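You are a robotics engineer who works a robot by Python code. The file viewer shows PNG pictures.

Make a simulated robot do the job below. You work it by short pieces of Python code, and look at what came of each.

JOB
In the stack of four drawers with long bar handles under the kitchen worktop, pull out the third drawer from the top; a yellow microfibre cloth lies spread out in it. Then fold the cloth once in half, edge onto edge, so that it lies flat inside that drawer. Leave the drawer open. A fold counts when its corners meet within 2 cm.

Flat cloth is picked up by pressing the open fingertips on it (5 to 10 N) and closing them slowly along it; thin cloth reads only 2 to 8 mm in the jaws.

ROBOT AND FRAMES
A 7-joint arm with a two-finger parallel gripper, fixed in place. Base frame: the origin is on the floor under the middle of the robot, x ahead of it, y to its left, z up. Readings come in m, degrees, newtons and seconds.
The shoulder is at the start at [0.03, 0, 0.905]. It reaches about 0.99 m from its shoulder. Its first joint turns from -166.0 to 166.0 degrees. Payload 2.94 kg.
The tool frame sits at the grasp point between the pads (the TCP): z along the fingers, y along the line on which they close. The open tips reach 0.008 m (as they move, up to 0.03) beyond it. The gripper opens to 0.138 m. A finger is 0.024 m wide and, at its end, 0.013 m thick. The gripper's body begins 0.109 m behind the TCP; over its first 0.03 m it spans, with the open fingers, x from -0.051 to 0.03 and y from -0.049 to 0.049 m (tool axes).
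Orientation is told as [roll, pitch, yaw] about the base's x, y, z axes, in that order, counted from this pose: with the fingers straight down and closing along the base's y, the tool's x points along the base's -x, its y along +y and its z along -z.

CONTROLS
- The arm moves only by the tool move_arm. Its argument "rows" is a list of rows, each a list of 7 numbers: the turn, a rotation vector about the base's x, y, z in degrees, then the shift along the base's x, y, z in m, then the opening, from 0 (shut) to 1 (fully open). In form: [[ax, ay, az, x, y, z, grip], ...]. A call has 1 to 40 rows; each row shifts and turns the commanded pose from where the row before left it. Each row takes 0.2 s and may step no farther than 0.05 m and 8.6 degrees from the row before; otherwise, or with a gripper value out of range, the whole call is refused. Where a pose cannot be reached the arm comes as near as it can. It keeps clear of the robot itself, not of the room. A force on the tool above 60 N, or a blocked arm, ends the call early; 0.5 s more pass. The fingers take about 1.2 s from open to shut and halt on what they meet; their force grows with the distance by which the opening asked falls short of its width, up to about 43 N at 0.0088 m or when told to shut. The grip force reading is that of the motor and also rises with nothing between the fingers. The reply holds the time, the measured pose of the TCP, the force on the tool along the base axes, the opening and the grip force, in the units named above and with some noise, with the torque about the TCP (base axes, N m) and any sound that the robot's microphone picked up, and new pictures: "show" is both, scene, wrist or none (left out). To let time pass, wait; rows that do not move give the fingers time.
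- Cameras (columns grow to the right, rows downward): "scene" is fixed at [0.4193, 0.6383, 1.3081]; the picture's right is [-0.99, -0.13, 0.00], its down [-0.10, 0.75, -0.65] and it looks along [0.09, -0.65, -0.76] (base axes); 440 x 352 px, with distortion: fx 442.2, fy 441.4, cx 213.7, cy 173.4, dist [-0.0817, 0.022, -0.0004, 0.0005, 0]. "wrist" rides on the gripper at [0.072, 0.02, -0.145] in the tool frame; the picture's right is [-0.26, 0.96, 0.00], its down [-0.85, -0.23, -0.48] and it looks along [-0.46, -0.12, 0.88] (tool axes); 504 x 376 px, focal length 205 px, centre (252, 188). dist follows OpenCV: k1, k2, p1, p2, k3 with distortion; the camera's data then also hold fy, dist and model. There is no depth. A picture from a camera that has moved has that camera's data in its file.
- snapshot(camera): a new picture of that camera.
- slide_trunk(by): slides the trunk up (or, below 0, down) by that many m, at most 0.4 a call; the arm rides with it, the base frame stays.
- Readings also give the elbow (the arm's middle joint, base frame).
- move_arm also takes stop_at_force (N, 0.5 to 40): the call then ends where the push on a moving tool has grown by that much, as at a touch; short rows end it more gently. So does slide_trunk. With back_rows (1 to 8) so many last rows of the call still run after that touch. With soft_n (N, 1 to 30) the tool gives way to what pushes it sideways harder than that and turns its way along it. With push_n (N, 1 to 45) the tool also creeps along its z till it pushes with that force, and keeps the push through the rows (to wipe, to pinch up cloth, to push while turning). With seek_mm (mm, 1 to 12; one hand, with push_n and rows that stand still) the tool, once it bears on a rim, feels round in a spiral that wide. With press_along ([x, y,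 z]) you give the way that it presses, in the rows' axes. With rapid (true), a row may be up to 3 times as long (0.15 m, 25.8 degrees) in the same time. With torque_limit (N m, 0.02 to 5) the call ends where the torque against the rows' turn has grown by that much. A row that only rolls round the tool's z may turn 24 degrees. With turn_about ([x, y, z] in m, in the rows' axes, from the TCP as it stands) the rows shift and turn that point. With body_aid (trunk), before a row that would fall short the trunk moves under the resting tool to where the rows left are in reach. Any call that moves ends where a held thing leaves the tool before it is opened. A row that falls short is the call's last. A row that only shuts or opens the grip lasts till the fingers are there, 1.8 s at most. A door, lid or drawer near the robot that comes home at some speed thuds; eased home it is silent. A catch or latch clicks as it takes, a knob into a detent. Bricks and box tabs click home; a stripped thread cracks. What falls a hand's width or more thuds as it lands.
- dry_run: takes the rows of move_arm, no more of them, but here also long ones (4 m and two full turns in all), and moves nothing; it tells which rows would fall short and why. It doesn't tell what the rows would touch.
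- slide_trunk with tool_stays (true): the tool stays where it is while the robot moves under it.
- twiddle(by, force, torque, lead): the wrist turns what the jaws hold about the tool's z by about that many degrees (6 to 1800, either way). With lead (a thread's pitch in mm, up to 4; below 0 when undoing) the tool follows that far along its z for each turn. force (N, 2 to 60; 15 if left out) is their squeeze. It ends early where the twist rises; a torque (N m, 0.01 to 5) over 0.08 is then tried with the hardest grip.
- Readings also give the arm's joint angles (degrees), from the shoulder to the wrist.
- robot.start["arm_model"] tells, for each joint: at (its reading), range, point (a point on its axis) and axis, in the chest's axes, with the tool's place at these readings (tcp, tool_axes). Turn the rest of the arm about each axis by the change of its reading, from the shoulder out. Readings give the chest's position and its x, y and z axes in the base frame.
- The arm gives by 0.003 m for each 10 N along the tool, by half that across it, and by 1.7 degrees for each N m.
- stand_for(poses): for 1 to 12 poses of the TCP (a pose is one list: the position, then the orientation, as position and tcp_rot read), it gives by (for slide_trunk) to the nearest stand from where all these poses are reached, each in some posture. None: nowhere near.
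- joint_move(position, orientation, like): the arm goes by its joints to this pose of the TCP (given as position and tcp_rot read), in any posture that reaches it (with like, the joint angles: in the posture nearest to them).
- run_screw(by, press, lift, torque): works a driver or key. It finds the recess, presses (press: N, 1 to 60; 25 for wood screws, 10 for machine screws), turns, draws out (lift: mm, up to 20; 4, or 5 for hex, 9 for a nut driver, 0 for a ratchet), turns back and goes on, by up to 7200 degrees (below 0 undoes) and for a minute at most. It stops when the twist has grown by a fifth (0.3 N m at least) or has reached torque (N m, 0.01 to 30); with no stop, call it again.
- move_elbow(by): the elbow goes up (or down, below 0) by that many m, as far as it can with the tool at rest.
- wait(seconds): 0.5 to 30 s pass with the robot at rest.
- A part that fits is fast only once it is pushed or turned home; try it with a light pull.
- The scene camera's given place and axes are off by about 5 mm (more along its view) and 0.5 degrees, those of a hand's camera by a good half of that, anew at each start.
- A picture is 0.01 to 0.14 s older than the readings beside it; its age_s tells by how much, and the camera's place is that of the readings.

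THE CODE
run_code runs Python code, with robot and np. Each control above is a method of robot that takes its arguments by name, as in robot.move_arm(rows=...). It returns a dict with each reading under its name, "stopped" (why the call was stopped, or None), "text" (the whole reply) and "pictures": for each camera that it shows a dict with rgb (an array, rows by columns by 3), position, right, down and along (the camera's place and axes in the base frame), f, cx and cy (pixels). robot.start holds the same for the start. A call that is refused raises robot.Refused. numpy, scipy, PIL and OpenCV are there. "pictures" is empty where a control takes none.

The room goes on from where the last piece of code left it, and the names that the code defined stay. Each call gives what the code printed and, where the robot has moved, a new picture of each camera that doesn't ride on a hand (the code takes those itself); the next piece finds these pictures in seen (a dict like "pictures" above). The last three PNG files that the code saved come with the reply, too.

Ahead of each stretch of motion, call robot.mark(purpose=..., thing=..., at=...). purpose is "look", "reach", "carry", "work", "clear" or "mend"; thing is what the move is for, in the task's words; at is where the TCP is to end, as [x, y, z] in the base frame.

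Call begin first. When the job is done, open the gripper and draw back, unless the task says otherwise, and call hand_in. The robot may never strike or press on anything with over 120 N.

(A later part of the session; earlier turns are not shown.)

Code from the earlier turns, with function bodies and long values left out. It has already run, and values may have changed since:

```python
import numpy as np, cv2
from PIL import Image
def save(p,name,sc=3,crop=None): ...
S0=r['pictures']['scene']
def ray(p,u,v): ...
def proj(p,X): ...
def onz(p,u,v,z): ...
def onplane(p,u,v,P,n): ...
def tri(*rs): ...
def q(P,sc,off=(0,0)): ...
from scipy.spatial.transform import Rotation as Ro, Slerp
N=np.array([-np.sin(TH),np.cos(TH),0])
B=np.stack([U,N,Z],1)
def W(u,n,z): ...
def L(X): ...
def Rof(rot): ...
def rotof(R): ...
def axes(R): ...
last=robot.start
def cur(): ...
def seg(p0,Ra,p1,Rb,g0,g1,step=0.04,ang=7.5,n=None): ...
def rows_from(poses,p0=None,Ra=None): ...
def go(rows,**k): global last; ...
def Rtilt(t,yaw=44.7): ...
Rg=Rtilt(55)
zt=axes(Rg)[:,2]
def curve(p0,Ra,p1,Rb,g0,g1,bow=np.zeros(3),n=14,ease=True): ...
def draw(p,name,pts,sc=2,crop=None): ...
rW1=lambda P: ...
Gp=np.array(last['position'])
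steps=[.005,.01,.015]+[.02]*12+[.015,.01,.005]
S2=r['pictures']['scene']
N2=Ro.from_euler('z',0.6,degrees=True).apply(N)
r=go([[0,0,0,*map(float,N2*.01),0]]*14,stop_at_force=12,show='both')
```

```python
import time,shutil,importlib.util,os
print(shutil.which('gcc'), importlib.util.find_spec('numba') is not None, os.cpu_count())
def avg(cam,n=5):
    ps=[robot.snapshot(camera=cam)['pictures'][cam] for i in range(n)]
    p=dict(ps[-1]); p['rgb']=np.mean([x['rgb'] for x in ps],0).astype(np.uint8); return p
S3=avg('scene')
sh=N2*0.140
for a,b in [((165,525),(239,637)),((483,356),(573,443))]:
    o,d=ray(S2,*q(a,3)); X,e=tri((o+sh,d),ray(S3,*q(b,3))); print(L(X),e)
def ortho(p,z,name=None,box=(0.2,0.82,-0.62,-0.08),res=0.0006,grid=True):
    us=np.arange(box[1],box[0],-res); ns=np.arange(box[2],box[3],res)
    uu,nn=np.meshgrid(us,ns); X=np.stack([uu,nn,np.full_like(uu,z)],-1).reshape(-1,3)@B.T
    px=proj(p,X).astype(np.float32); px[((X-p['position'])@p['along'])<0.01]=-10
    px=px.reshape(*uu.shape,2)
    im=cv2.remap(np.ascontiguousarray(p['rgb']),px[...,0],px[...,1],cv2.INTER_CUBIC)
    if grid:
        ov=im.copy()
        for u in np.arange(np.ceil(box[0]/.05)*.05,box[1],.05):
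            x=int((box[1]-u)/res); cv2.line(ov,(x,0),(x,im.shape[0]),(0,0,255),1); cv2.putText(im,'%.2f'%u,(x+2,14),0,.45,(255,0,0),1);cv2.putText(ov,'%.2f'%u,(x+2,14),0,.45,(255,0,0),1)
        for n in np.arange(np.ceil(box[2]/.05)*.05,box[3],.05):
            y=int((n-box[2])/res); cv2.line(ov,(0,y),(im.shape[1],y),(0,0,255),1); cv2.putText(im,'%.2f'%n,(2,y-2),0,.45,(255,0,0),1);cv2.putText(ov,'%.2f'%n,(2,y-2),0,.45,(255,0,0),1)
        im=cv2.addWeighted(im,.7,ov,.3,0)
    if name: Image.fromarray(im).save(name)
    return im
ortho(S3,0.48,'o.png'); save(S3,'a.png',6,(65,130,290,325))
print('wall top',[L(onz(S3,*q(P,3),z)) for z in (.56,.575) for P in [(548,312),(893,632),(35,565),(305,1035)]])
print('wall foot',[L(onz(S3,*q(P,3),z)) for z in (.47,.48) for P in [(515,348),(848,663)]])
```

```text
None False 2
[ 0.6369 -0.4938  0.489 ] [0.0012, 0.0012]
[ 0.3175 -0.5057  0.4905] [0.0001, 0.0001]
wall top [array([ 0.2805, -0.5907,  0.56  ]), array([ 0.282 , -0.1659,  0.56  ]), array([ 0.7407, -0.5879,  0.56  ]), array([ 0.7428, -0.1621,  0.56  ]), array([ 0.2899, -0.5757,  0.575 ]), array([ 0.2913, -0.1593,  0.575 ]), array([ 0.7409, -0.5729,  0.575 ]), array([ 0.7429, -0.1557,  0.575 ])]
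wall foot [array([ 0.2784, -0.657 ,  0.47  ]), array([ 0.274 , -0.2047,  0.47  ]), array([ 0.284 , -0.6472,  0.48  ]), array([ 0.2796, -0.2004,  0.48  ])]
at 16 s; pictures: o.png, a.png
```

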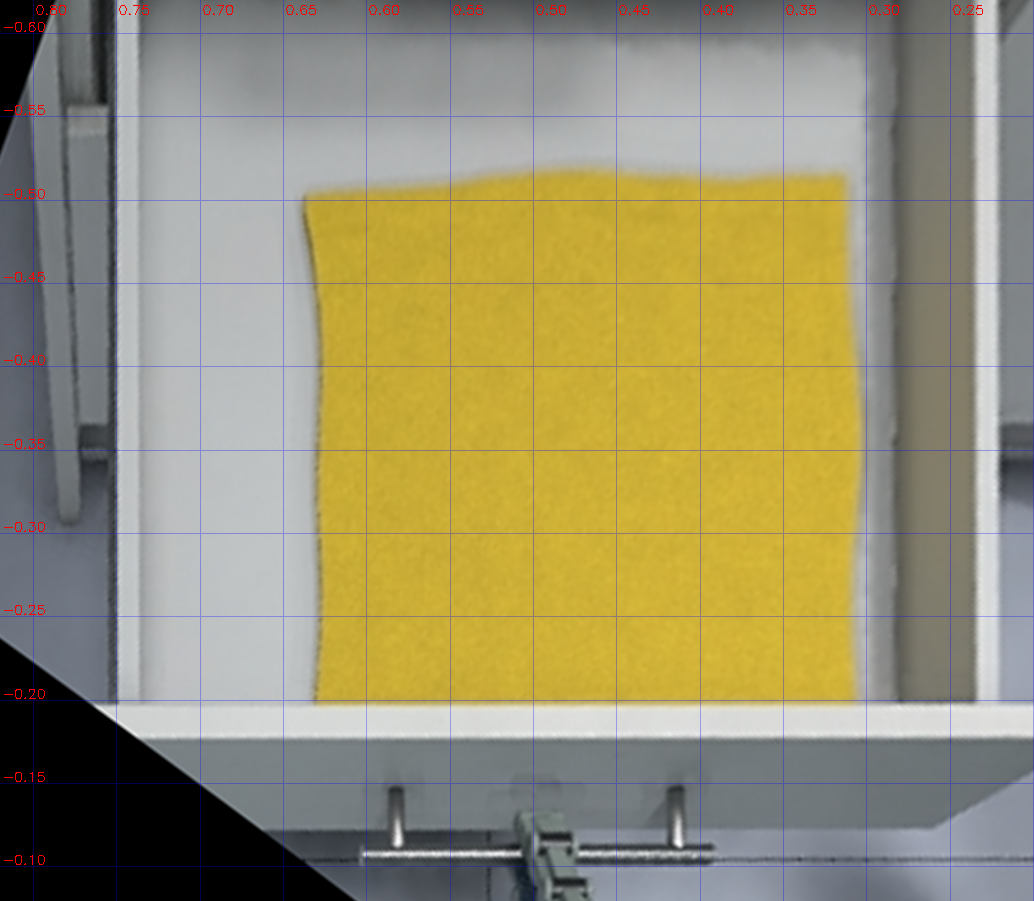

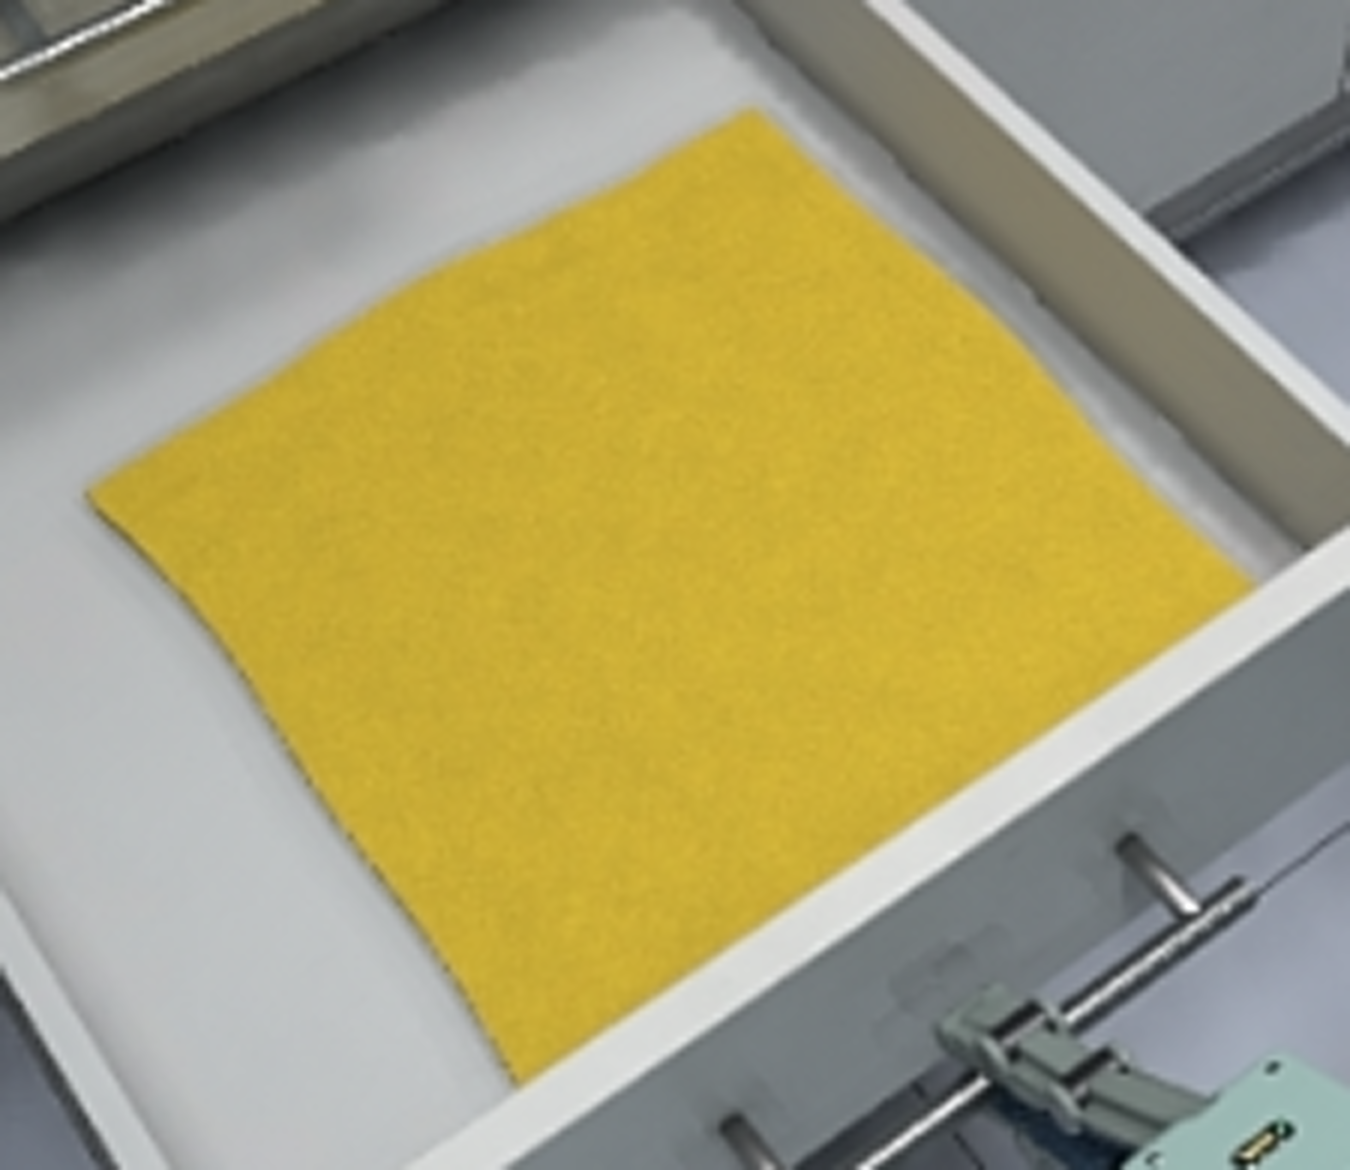

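```python
src='''
import numpy as np, scipy.sparse as sp
from scipy.spatial.transform import Rotation as Ro
def build(n=15,Lc=.322,c=.025,kd=1.0,alt=False):
    h=Lc/(n-1); X=np.array([[i*h,(j-(n-1)/2)*h,0] for i in range(n) for j in range(n)]); id=lambda i,j:i*n+j
    T=[]
    for i in range(n-1):
        for j in range(n-1):
            a,b,cc,d=id(i,j),id(i+1,j),id(i+1,j+1),id(i,j+1)
            T+=[(a,b,d),(b,cc,d)] if (alt and (i+j)%2) else [(a,b,cc),(a,cc,d)]
    E={}
    for t in T:
        for k in range(3): E.setdefault(tuple(sorted((t[k],t[(k+1)%3]))),[]).append(t[(k+2)%3])
    e=np.array(list(E)); D=sp.csr_matrix((np.tile([-1.,1],len(e)),(np.repeat(np.arange(len(e)),2),e.ravel())))
    l0=np.linalg.norm(D@X,axis=1); k=np.where(l0>h*1.1,150*kd,150.)
    Q=np.zeros((n*n,n*n)); cot=lambda a,b:a@b/np.linalg.norm(np.cross(a,b))
    for (a,b),o in E.items():
        if len(o)<2: continue
        x0,x1,x2,x3=X[[a,b,*o]]; e0,e1,e2,e3,e4=x1-x0,x2-x0,x3-x0,x2-x1,x3-x1
        c1,c2,c3,c4=cot(e0,e1),cot(e0,e2),cot(-e0,e3),cot(-e0,e4)
        K=np.array([c3+c4,c1+c2,-c1-c3,-c2-c4]); ix=[a,b,*o]
        Q[np.ix_(ix,ix)]+=np.outer(K,K)/(h*h)
    return dict(X=X,T=np.array(T),D=D,DT=D.T.tocsr(),l0=l0,k=k,Q=sp.csr_matrix(Q*2.94*c**3),m=.3*h*h,h=h,n=n,L=Lc)
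def run(M,path,mode='perp',mu=.6,mu2=.8,Tm=4.,rel=True):
    X=M['X'].copy();V=np.zeros_like(X);n,h,m=M['n'],M['h'],M['m'];dt=4e-4;j0=n//2
    X[:,2]+=np.random.RandomState(0).rand(len(X))*2e-4
    if mode=='perp':
        js=[j0-1,j0,j0+1]
        pin=[i*n+j for i in (n-1,n-2,n-3) for j in js]; P0=np.array([M['L']-h,0,0])
        def loc(s):
            a=s*1.45; return np.array([[sx*h*np.cos(a),(j-j0)*h,(h*np.sin(a) if sx==0 else 0)] for sx in (1,0,-1) for j in js])
    else:
        pin=[i*n+j for i in (n-1,n-2) for j in (j0-1,j0,j0+1)]; P0=np.array([M['L']-h/2,0,0])
        def loc(s):
            a=s*1.45; return np.array([[sx*h/2,sy*h*np.cos(a),(h*np.sin(a) if sy==0 else 0)] for sx in (1,-1) for sy in (-1,0,1)])
    t=0;fr=[];nxt=.6;l1=loc(1);i=0
    path=np.array(path,float); sl=np.r_[0,np.cumsum(np.linalg.norm(np.diff(path[:,:2],axis=0),axis=1)+.0003*abs(np.diff(path[:,2])))];sl/=sl[-1]
    muv=np.where(M['X'][:,0]>M['L']*.55,mu2,mu)
    while t<.6+Tm+1.2:
        d=M['D']@X;l=np.sqrt((d*d).sum(1));dn=d/l[:,None]
        f=M['k']*(l-M['l0'])+.01*((M['D']@V)*dn).sum(1)
        F=-(M['DT']@(dn*f[:,None]))-M['Q']@(X+.01*V);F[:,2]-=m*9.81
        V+=dt*(F/m-3*V)
        pen=np.maximum(0,-(X[:,2]/dt+V[:,2]));V[:,2]+=pen
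        vt=np.hypot(V[:,0],V[:,1])+1e-12;V[:,:2]*=np.maximum(0,1-muv*pen/vt)[:,None]
        if t<.6: V[pin]=(P0+loc(t/.6)-X[pin])/dt
        elif t<.6+Tm+.3 or not rel:
            s=min(1,(t-.6)/Tm);x,z,a=[np.interp(s,sl,path[:,k]) for k in range(3)];a=np.radians(a)
            Rm=np.array([[np.cos(a),0,-np.sin(a)],[0,1,0],[np.sin(a),0,np.cos(a)]])
            V[pin]=(P0+[-x,0,z]+l1@Rm.T-X[pin])/dt
        X+=dt*V;t+=dt
        if t>nxt: fr.append(X.copy());nxt+=Tm/5
    fr.append(X.copy())
    return fr
def err(M,X):
    n=M['n'];return [X[(n-1)*n+j,:2]-X[j,:2] for j in (0,n-1)]
'''
open('cl.py','w').write(src)
import sys,importlib; sys.path.insert(0,'.'); import cl; importlib.reload(cl)
def arc(D,Hh,tilt=0,end=.012,n=20,p=1.):
    t=np.linspace(0,np.pi,n); return np.c_[D*(1-np.cos(t))/2,Hh*np.sin(t).clip(0)**p+end*t/np.pi,tilt*t/np.pi]
def strip(M,fr):
    ims=[]
    for X in fr:
        im=np.full((260,170,3),255,np.uint8)
        T=M['T'];o=np.argsort(X[T,2].mean(1)+1e-3*M['X'][T,0].mean(1))
        for t in T[o]:
            nz=np.cross(X[t[1]]-X[t[0]],X[t[2]]-X[t[0]]);nz=nz[2]/np.linalg.norm(nz)
            col=(np.array([230,200,40]) if nz>0 else np.array([80,160,240]))*(.5+.5*abs(nz))
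            cv2.fillPoly(im,[np.int32(np.c_[15+X[t,0]*440,85+X[t,1]*440])],tuple(map(int,col)))
            cv2.polylines(im,[np.int32(np.c_[15+X[t,0]*440,255-X[t,2]*440])],True,tuple(map(int,col)))
        ims.append(im)
    return np.hstack(ims)
t0=time.time(); out=[]
M=cl.build(c=.025); D=M['L']-3*M['h']
for Hh in (.05,.10,.15,.2):
    fr=cl.run(M,arc(D,Hh)); out.append(strip(M,fr)); print(Hh,cl.err(M,fr[-1]),time.time()-t0)
Image.fromarray(np.vstack(out)).save('sim.png')
```

```text
0.05 [array([0.0967, 0.0121]), array([ 0.0002, -0.0055])] 6.815878629684448
0.1 [array([0.0708, 0.1138]), array([-0.0459,  0.0006])] 13.038694620132446
0.15 [array([0.0559, 0.16  ]), array([ 0.0519, -0.0057])] 19.130743741989136
0.2 [array([0.0363, 0.1325]), array([ 0.0465, -0.0065])] 25.360059022903442
at 16 s; pictures: sim.png
```

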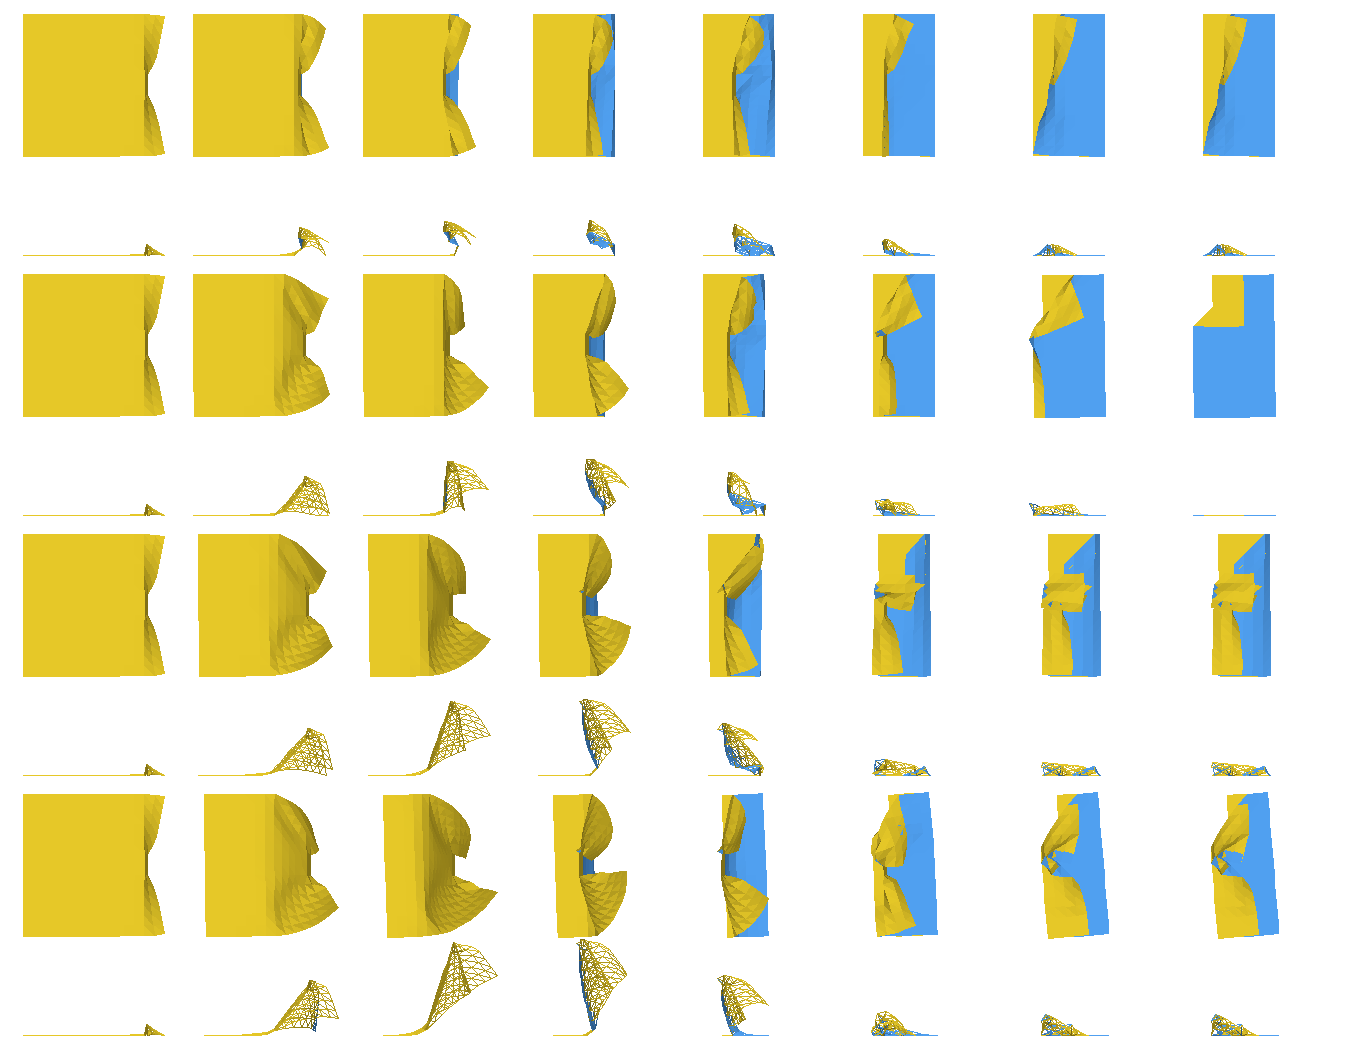

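```python
src=src.replace("""    else:
        pin=[i*n+j for i in (n-1,n-2) for j in (j0-1""","""    elif mode=='edge':
        js=[j0-1,j0,j0+1]
        pin=[i*n+j for i in (n-1,n-2) for j in js]; P0=np.array([M['L']-h,0,0])
        def loc(s):
            a=s*1.45; return np.array([[sx*h*np.cos(a),(j-j0)*h,sx*h*np.sin(a)] for sx in (1,0) for j in js])
    else:
        pin=[i*n+j for i in (n-1,n-2) for j in (j0-1""")
open('cl.py','w').write(src); importlib.reload(cl)
out=[];h=M['h'];Lc=M['L']
for mode,D,Hh,tl in [('perp',Lc-3*h,.06,70),('edge',Lc-2*h,.06,0),('edge',Lc-2*h,.12,60),('par',Lc-2*h,.06,0),('par',Lc-h,.12,0),('par',Lc-h,.08,100),('par',Lc-h,.14,100)]:
    fr=cl.run(M,arc(D,Hh,tl,end=.02)); out.append(strip(M,fr)); print(mode,Hh,tl,cl.err(M,fr[-1]))
Image.fromarray(np.vstack(out[:3])).save('sim.png');Image.fromarray(np.vstack(out[3:])).save('sim2.png')
```

```text
Traceback (most recent call last):
  File "code12", line 10, in <module>
    open('cl.py','w').write(src); importlib.reload(cl)
                                  ~~~~~~~~~~~~~~~~^^^^
ImportError: module cl not in sys.modules
at 16 s; pictures: none, as the robot has not moved
```

```python
import types
def load():
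    d={}; exec(src,d); return types.SimpleNamespace(**d)
cl=load()
out=[];h=M['h'];Lc=M['L']
for mode,D,Hh,tl in [('perp',Lc-3*h,.06,70),('edge',Lc-2*h,.06,0),('edge',Lc-2*h,.12,60),('par',Lc-2*h,.06,0),('par',Lc-h,.12,0),('par',Lc-h,.08,100),('par',Lc-h,.14,100)]:
    fr=cl.run(M,arc(D,Hh,tl,end=.02)); out.append(strip(M,fr)); print(mode,Hh,tl,cl.err(M,fr[-1]))
Image.fromarray(np.vstack(out[:3])).save('sim.png');Image.fromarray(np.vstack(out[3:])).save('sim2.png')
```

```text
perp 0.06 70 [array([0.0247, 0.0038]), array([ 0.0393, -0.0308])]
edge 0.06 0 [array([0.0568, 0.0149]), array([-0.0459, -0.0044])]
edge 0.12 60 [array([-0.0029,  0.0973]), array([-0.0383, -0.0495])]
par 0.06 0 [array([0.0568, 0.0149]), array([-0.0459, -0.0044])]
par 0.12 0 [array([0.0498, 0.1139]), array([-0.0461, -0.    ])]
par 0.08 100 [array([-0.0655,  0.003 ]), array([ 0.0457, -0.0578])]
par 0.14 100 [array([0.0141, 0.1131]), array([-0.0928, -0.006 ])]
at 16 s; pictures: sim.png, sim2.png
```

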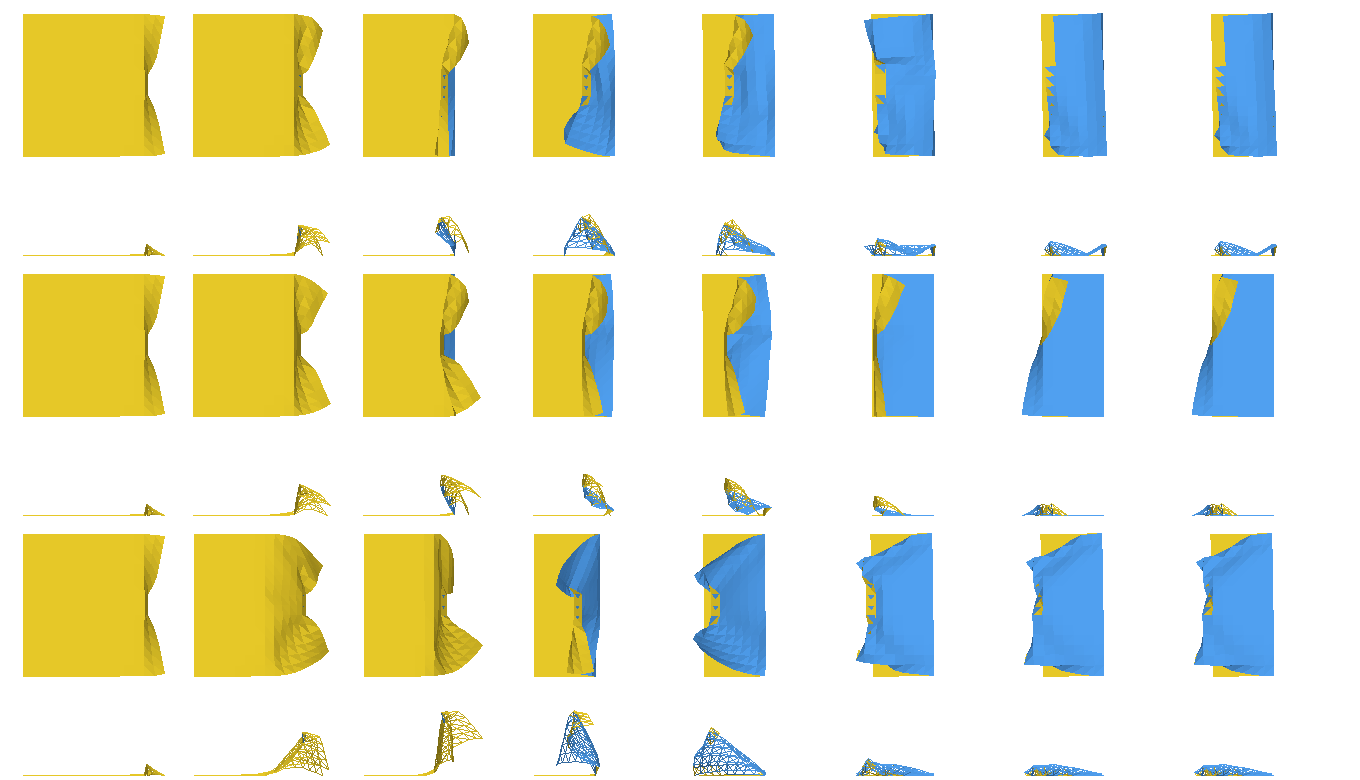

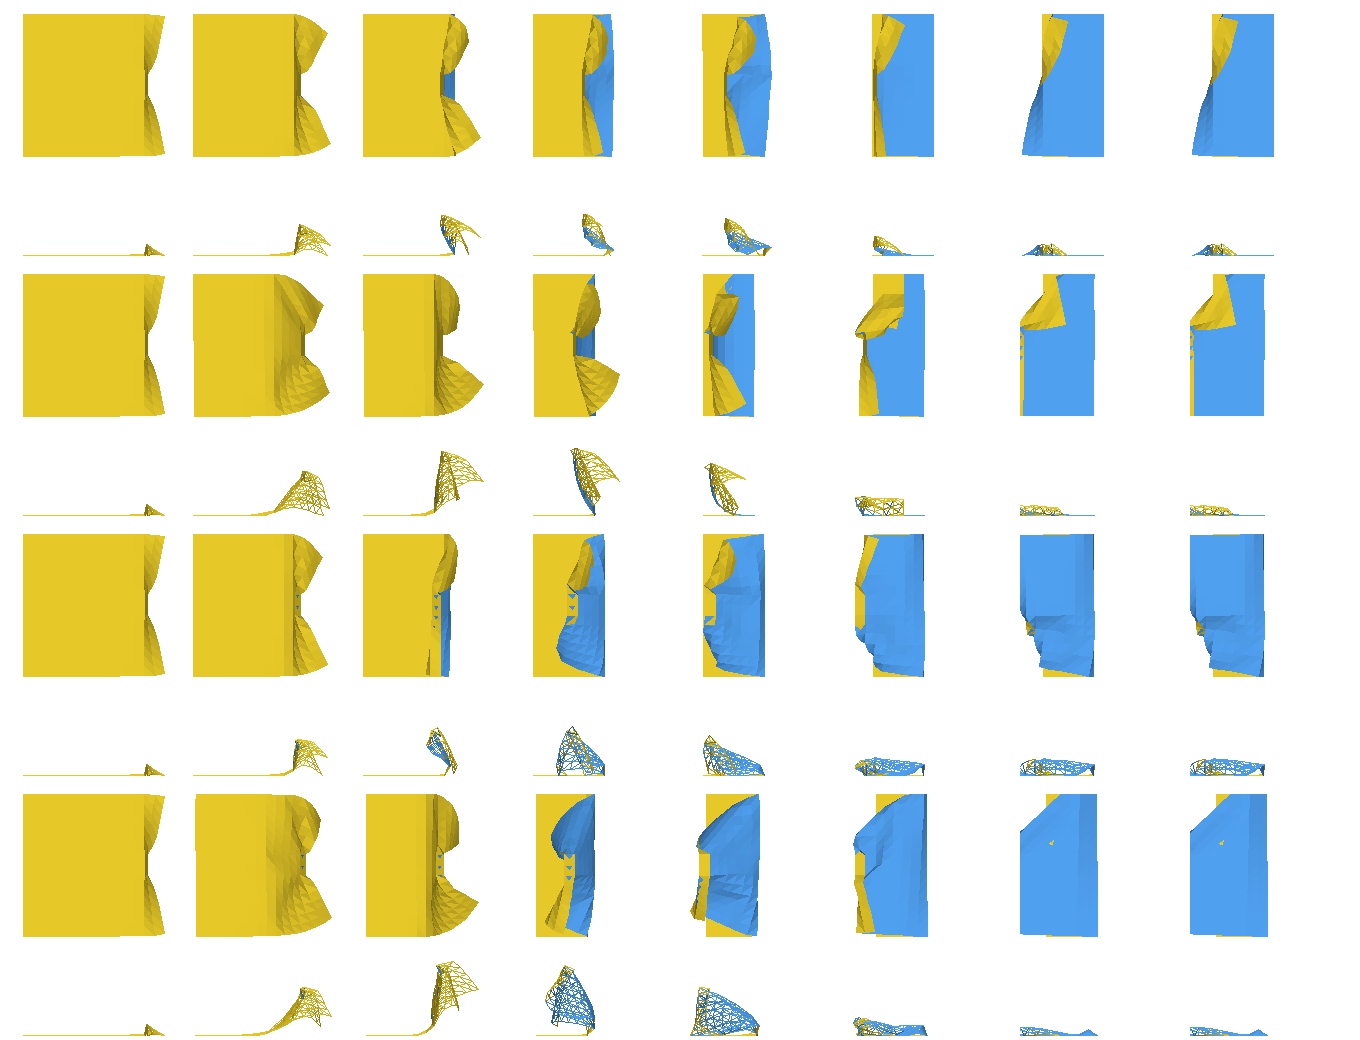

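```python
out=[]
for mode,D,Hh,tl in [('edge',Lc-2*h,.06,0),('edge',Lc-2*h,.06,45),('edge',Lc-2*h,.12,45),('par',Lc-2*h,.06,0),('par',Lc-h,.12,0),('par',Lc-h,.06,100),('par',Lc-h,.14,100)]:
    fr=cl.run(M,arc(D,Hh,tl,end=.02),mode); out.append(strip(M,fr)); print(mode,Hh,tl,cl.err(M,fr[-1]))
Image.fromarray(np.vstack(out[:3])).save('sim.png');Image.fromarray(np.vstack(out[3:])).save('sim2.png')
```

```text
edge 0.06 0 [array([-0.0001,  0.0002]), array([0.0002, 0.0003])]
edge 0.06 45 [array([ 0.0002, -0.0002]), array([0., 0.])]
edge 0.12 45 [array([0.0501, 0.1064]), array([0.0003, 0.0004])]
par 0.06 0 [array([0.0876, 0.0956]), array([ 0.1354, -0.0548])]
par 0.12 0 [array([0.0407, 0.0627]), array([ 0.0797, -0.0812])]
par 0.06 100 [array([0.112 , 0.0449]), array([ 0.123 , -0.0836])]
par 0.14 100 [array([0.1148, 0.1114]), array([ 0.0433, -0.0132])]
at 16 s; pictures: sim.png, sim2.png
```

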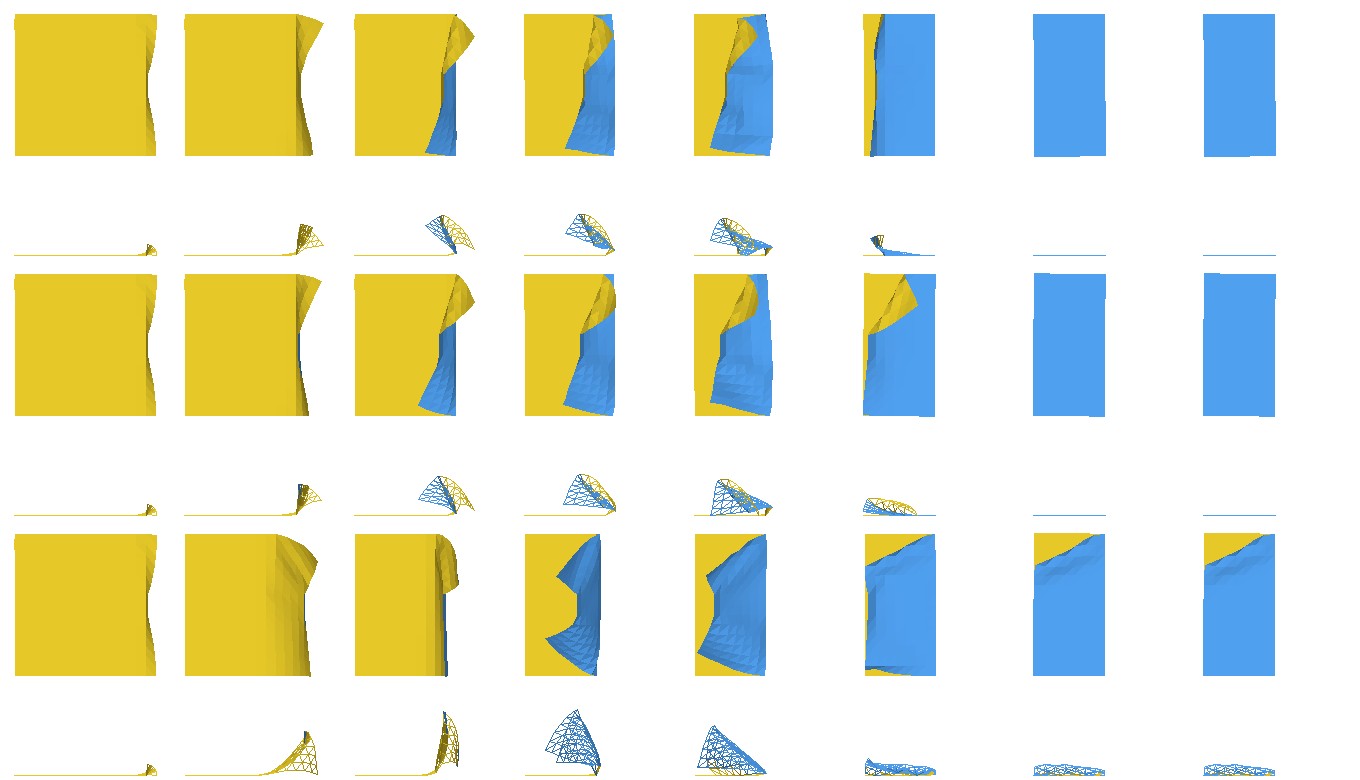

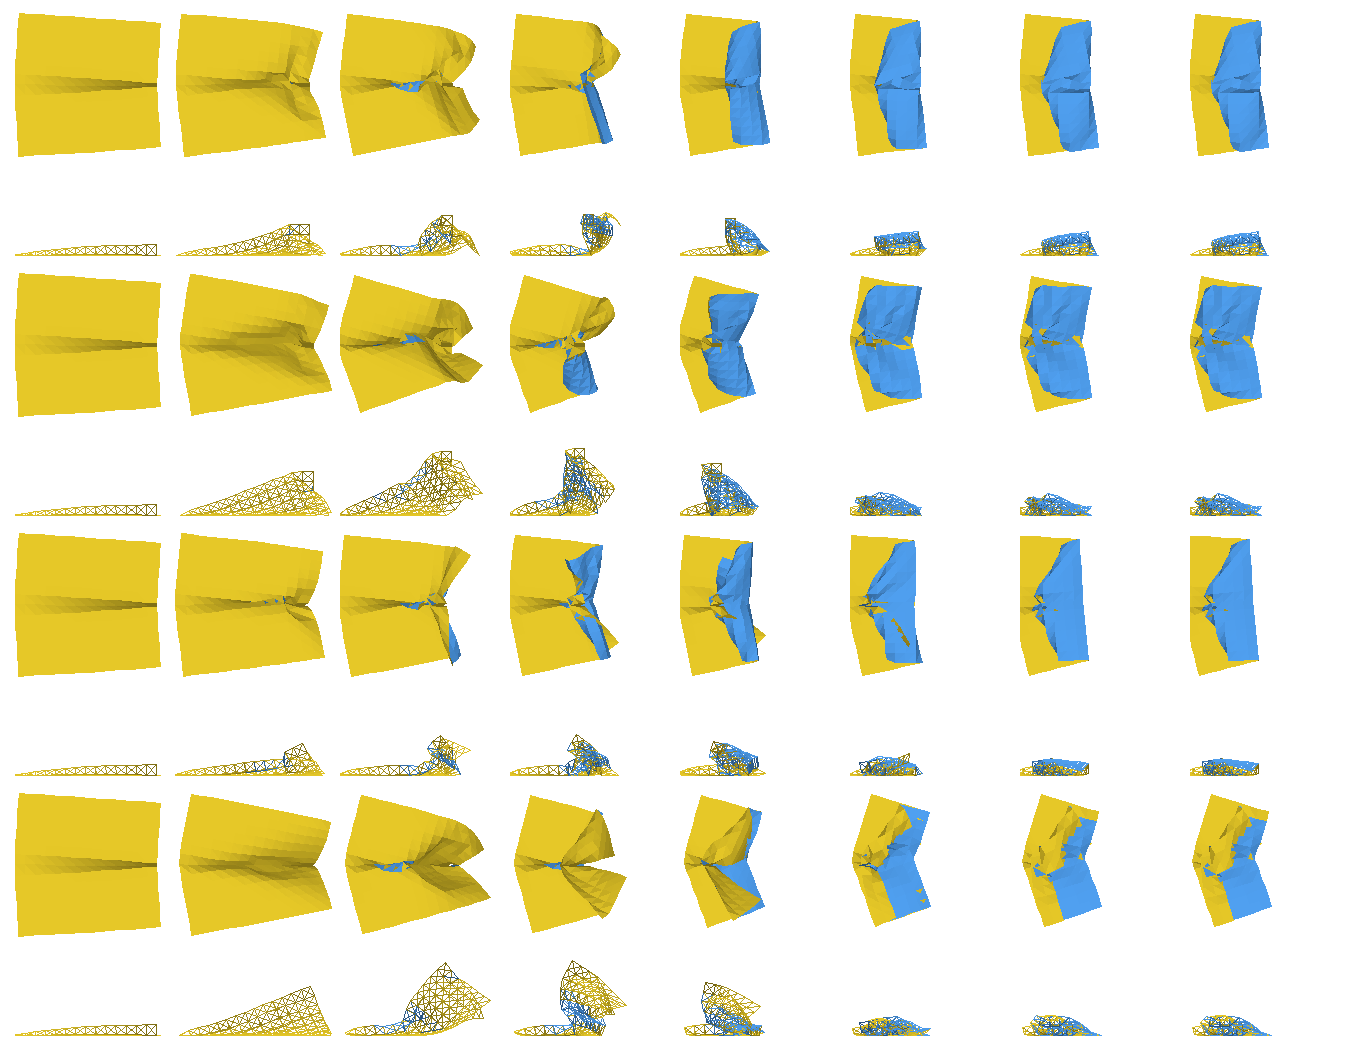

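```python
def path2(D,Hh,tilt,t0=.0,t1=1.,end=.015):
    s=np.linspace(0,1,41); x=D*s
    z=np.minimum(Hh*np.sqrt(np.clip(1-(1-np.clip(x/(1.2*Hh),0,1))**2,0,1)), end+(Hh-end)*np.clip((1-s)/.45,0,1))
    return np.c_[x,z,tilt*np.clip((s-t0)/(t1-t0),0,1)]
Ms={'c15':cl.build(c=.015),'c25':cl.build(c=.025),'c40':cl.build(c=.04),'soft':cl.build(c=.02,kd=.02,alt=True)}
res={}
def batch(cfgs,mode='perp',name='sim.png'):
    rowsim=[]
    for cfg in cfgs:
        ims=[];es=[]
        for k,Mm in Ms.items():
            fr=cl.run(Mm,path2(Lc-(3 if mode=='perp' else 2)*h,*cfg),mode,Tm=3.); ims.append(strip(Mm,[fr[-3],fr[-1]]))
            es.append([round(float(np.linalg.norm(e)),3) for e in cl.err(Mm,fr[-1])])
        print(cfg,es); rowsim.append(np.hstack(ims))
    Image.fromarray(np.vstack(rowsim)).save(name)
batch([(.035,0),(.035,40),(.055,40),(.055,45,.6,1.)])
```

```text
(0.035, 0) [[0.142, 0.107], [0.13, 0.046], [0.099, 0.045], [0.123, 0.123]]
(0.035, 40) [[0.149, 0.125], [0.093, 0.092], [0.067, 0.054], [0.046, 0.046]]
(0.055, 40) [[0.146, 0.041], [0.046, 0.046], [0.001, 0.0], [0.09, 0.09]]
(0.055, 45, 0.6, 1.0) [[0.129, 0.046], [0.046, 0.012], [0.0, 0.0], [0.091, 0.091]]
at 16 s; pictures: sim.png
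```

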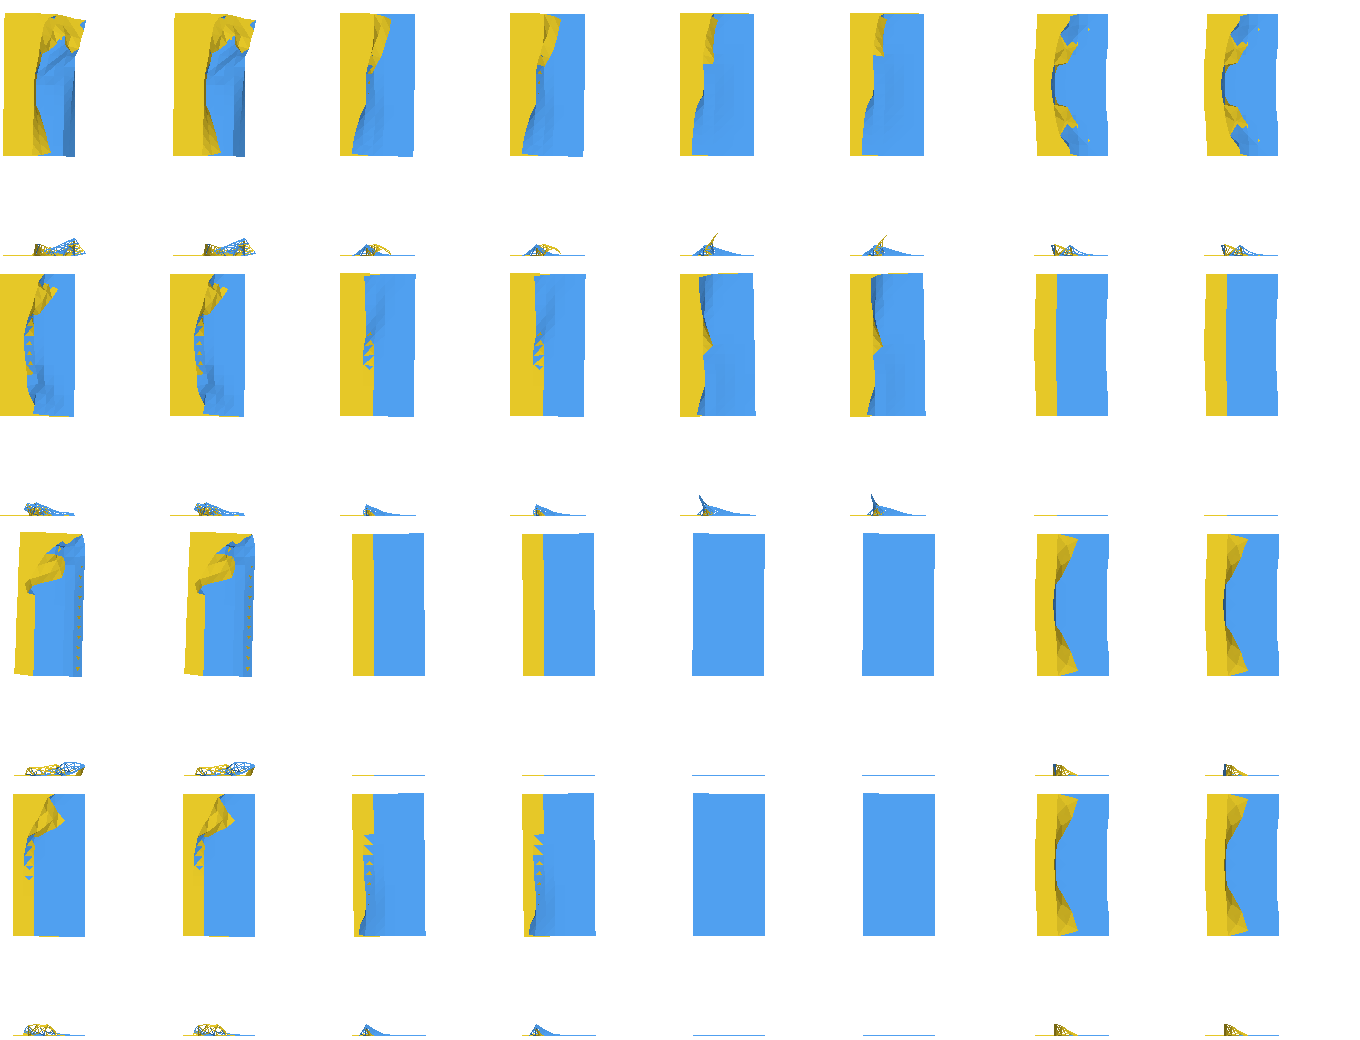

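```python
def Rf(t=0,yaw=135.0):  # t>0: hand leans toward -u (fingers point back to the fold)
    return Ro.from_rotvec(N*(-t),degrees=True)*Ro.from_euler('z',yaw,degrees=True)
print(axes(Rf(0)).T@B); print(axes(Rf(30)).T@B)
from scipy.interpolate import CubicSpline
p0,Ra=cur()
above=W(0.612,-0.345,0.675)
way=np.array([p0,p0-zt*0.04,W(.515,-.045,.60),W(.535,-.10,.675),W(.58,-.24,.695),above])
sl=np.r_[0,np.cumsum(np.linalg.norm(np.diff(way,axis=0),axis=1))]
cs=CubicSpline(sl,way,bc_type='natural'); SL=Slerp([0,1],Ro.concatenate([Rg,Rf()]))
ss=np.r_[0.012,0.03,np.linspace(0.055,sl[-1]-.03,15),sl[-1]-.01,sl[-1]]
poses=[(cs(s),SL(float(np.clip((s-.03)/(sl[-1]-.04),0,1))),.30) for s in ss]
rows_out=rows_from(poses)
for p,R,g in poses: print(L(p),rotof(R))
print(np.linalg.norm(np.array(rows_out)[:,:3],axis=1).max(),np.linalg.norm(np.array(rows_out)[:,3:6],axis=1).max())
more=rows_from(poses+[(W(.615,-.345,.51),Rf(),.3),(W(.5,-.345,.58),Rf(20),0),(W(.36,-.345,.53),Rf(30),0)])
print(robot.dry_run(rows=more)['text'])
```

```text
[[ 0.0052 -1.      0.    ]
 [-1.     -0.0052  0.    ]
 [ 0.      0.     -1.    ]]
[[ 0.0045 -1.      0.0026]
 [-0.866  -0.0052 -0.5   ]
 [ 0.5     0.     -0.866 ]]
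[ 0.5076 -0.0721  0.5239] [-55.   -0.   44.7]
[ 0.5076 -0.0571  0.534 ] [-55.   -0.   44.7]
[ 0.5089 -0.0442  0.5537] [-52.3093   2.4768  49.7412]
[ 0.5121 -0.0417  0.5806] [-49.2329   4.823   55.203 ]
[ 0.5164 -0.0474  0.6082] [-45.9338   6.8623  60.805 ]
[ 0.5213 -0.0587  0.6329] [-42.4347   8.5673  66.5408]
[ 0.5268 -0.0745  0.6539] [-38.7652   9.9134  72.3963]
[ 0.533  -0.0938  0.6709] [-34.9617  10.8797  78.3489]
[ 0.54   -0.1156  0.6833] [-31.0664  11.4504  84.3694]
[ 0.5477 -0.1393  0.6916] [-27.1266  11.6159  90.4233]
[ 0.5558 -0.1643  0.6962] [-23.1914  11.3733  96.4738]
[ 0.5641 -0.1901  0.6979] [-19.3101  10.7268 102.4839]
[ 0.5725 -0.2163  0.6972] [-15.5288   9.6872 108.4202]
[ 0.5807 -0.2423  0.6947] [-11.889    8.2714 114.2545]
[ 0.5886 -0.2677  0.691 ] [ -8.4257   6.5011 119.9658]
[ 0.5962 -0.2926  0.6865] [ -5.1672   4.4016 125.5415]
[ 0.6037 -0.3172  0.6813] [ -2.135    2.0006 130.9768]
[ 0.6092 -0.3358  0.6771] [  0.   0. 135.]
[ 0.612 -0.345  0.675] [  0.   0. 135.]
6.530605204605658 0.028576218066546685
every row is in reach
at 16 s; pictures: scene
```

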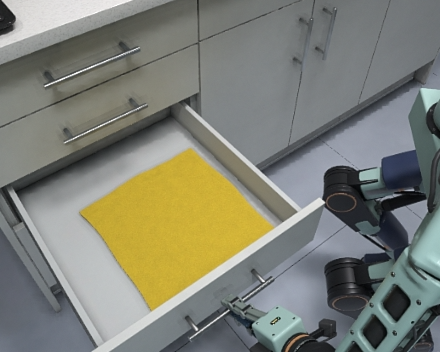

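```python
robot.mark(purpose='clear',thing='handle of the third drawer',at=list(poses[1][0]))
r=go([[0,0,0,0,0,0,.25]])
robot.mark(purpose='reach',thing='yellow microfibre cloth',at=list(W(.615,-.345,.515)))
poses2=[(p,R,.25 if i<3 else .32) for i,(p,R,g) in enumerate(poses)]
r=go(rows_from(poses2),show='both')
W4=avg('wrist',3); S4=avg('scene',3)
save(W4,'w.png',2); ortho(W4,0.485,'o.png'); save(S4,'s.png',3)
```

```text
time_s: 17.1
position: [0.4194, 0.2973, 0.5198]
tcp_rot: [-54.9, 0.2, 44.7]
ft_force: [0.3, 0.0, -0.2]
mean force: [-0.31, 0.02, -1.51]
wrist_torque: [0.01, 0.0, -0.01]
width: 0.0343
grasp_force: 0.0
joint angles: [-66.4, 71.3, -4.7, 87.2, -55.3, 61.0, 64.7]
elbow: [0.1752, 0.3213, 0.9893]
joints allow a turn about the tool's z of: [160.0, -240.0]
trunk travel left (down, up): [-0.125, 0.329]
chest position: [0.0, 0.0007, 0.9046]
chest axes: [[1.0, 0.0, 0.0], [0.0, 1.0, 0.0], [0.0, 0.0, 1.0]]
local [ 0.5072 -0.0837  0.5198]
time_s: 21.5
position: [0.6775, 0.1868, 0.6767]
tcp_rot: [0.0, -0.4, 134.8]
ft_force: [-0.5, -0.1, 0.0]
wrist_torque: [0.01, -0.01, 0.02]
width: 0.0447
grasp_force: 0.1
joint angles: [-3.0, 66.2, 34.2, 48.1, -32.2, 73.1, -106.0]
elbow: [0.3701, 0.0373, 1.0249]
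joints allow a turn about the tool's z of: [300.0, -70.0]
trunk travel left (down, up): [-0.125, 0.329]
chest position: [0.0, 0.0007, 0.9046]
chest axes: [[1.0, 0.0, 0.0], [0.0, 1.0, 0.0], [0.0, 0.0, 1.0]]
local [ 0.613  -0.3438  0.6767]
at 21 s; pictures: scene, w.png, o.png, s.png
```

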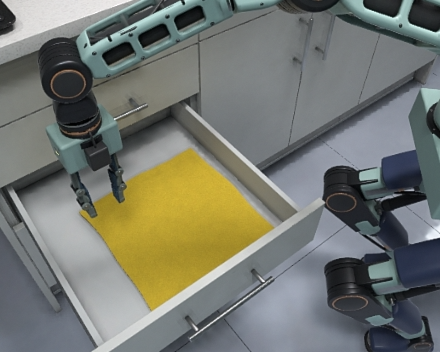

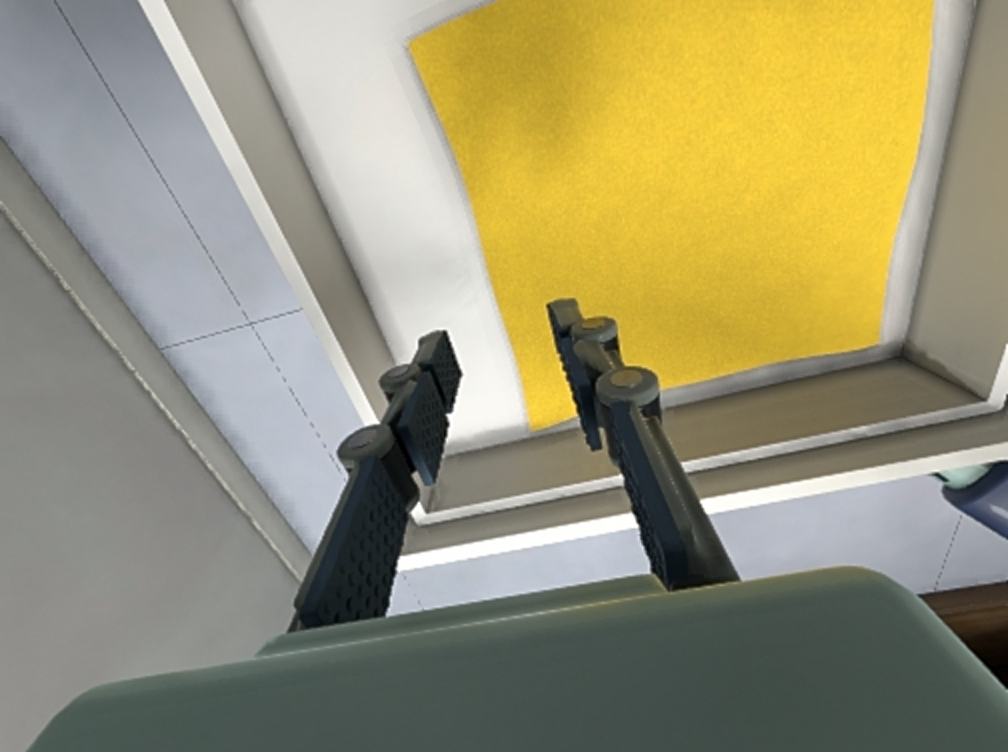

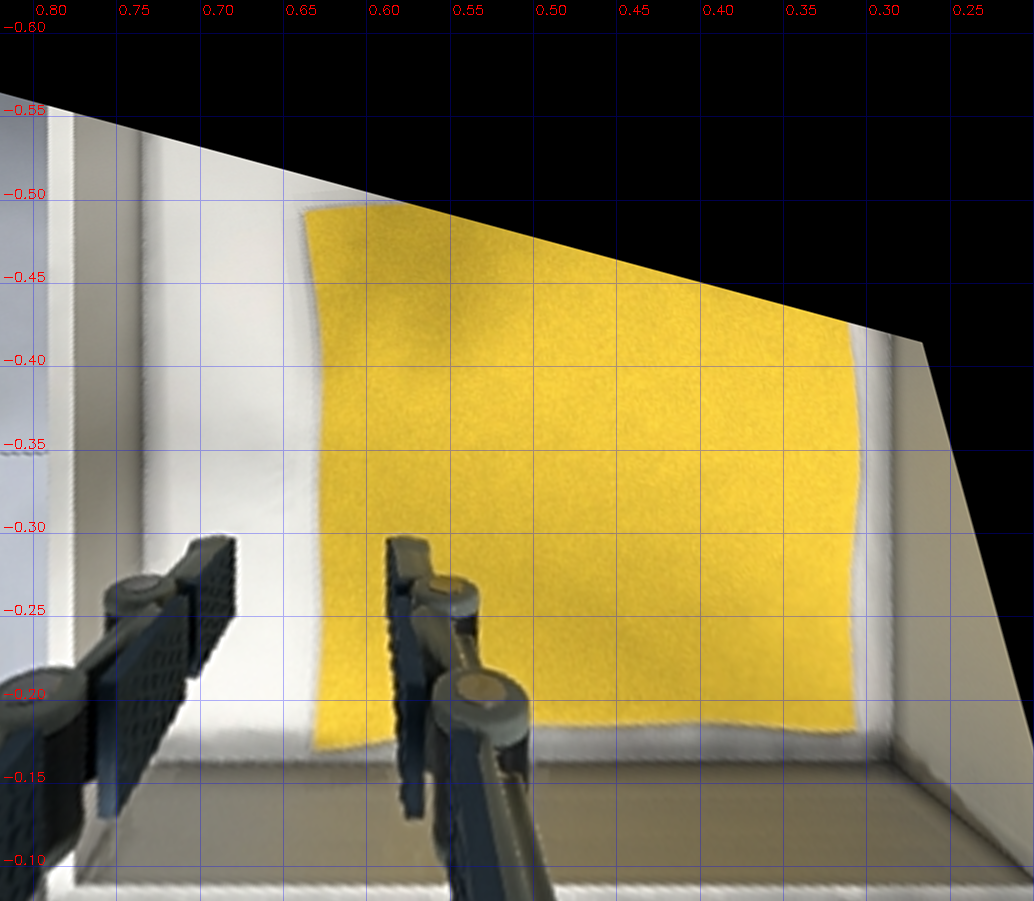

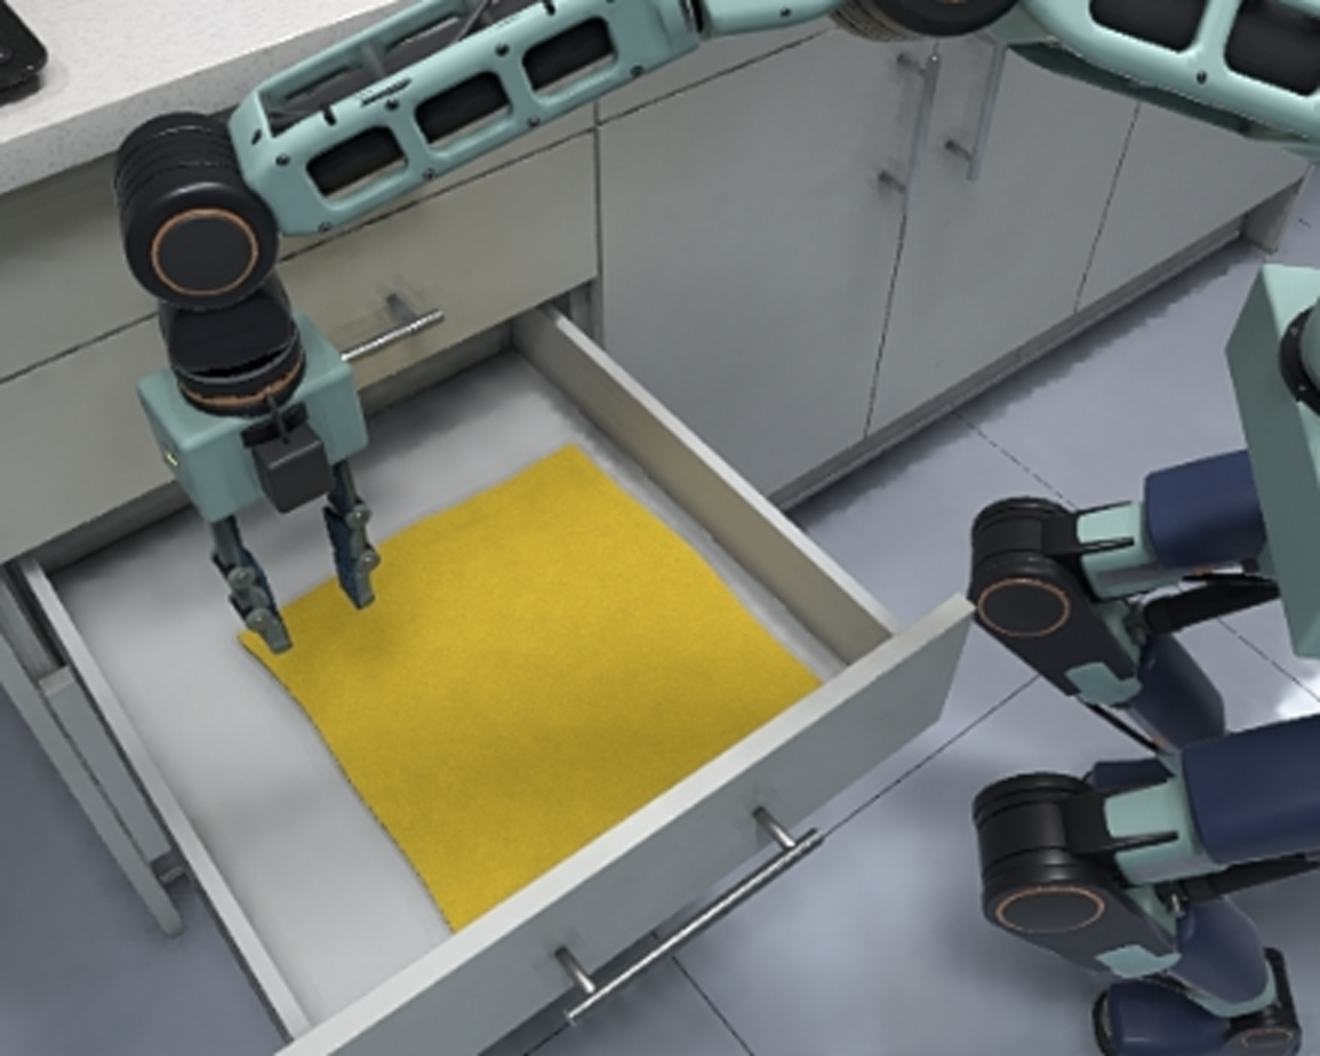

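```python
X,e=tri(ray(S3,*q((239,637),3)),ray(W4,*q((409,42),2))); print('BL',L(X),e)
YAW=135.9
Rp=Rf(0,YAW); g0=0.29
pin=W(0.607,-0.332,0.532)
p0,Ra=cur()
robot.mark(purpose='reach',thing='yellow microfibre cloth',at=list(W(.607,-.332,.511)))
r=go(rows_from(curve(p0,Ra,pin,Rp,.29,.29,n=6)))
W5=avg('wrist',3); S5=avg('scene',3)
draw(W5,'w.png',[W(.627,-.332,.485),W(.587,-.332,.485)],2); ortho(W5,0.485,'o.png',box=(.5,.72,-.44,-.16),res=.0003)
```

```text
BL [ 0.6369 -0.493   0.4887] [0.0014, 0.0014]
time_s: 23.2
position: [0.6672, 0.1902, 0.5322]
tcp_rot: [0.2, 0.2, 135.8]
ft_force: [0.6, 0.1, 0.7]
wrist_torque: [-0.03, 0.02, 0.02]
width: 0.0394
grasp_force: 0.1
joint angles: [-4.5, 77.1, 30.2, 50.2, -34.9, 59.8, -104.6]
elbow: [0.3844, 0.0456, 0.9537]
joints allow a turn about the tool's z of: [300.0, -70.0]
trunk travel left (down, up): [-0.125, 0.329]
chest position: [0.0, 0.0007, 0.9046]
chest axes: [[1.0, 0.0, 0.0001], [0.0, 1.0, 0.0], [-0.0001, 0.0, 1.0]]
local [ 0.608  -0.3341  0.5322]
at 23 s; pictures: scene, w.png, o.png
```

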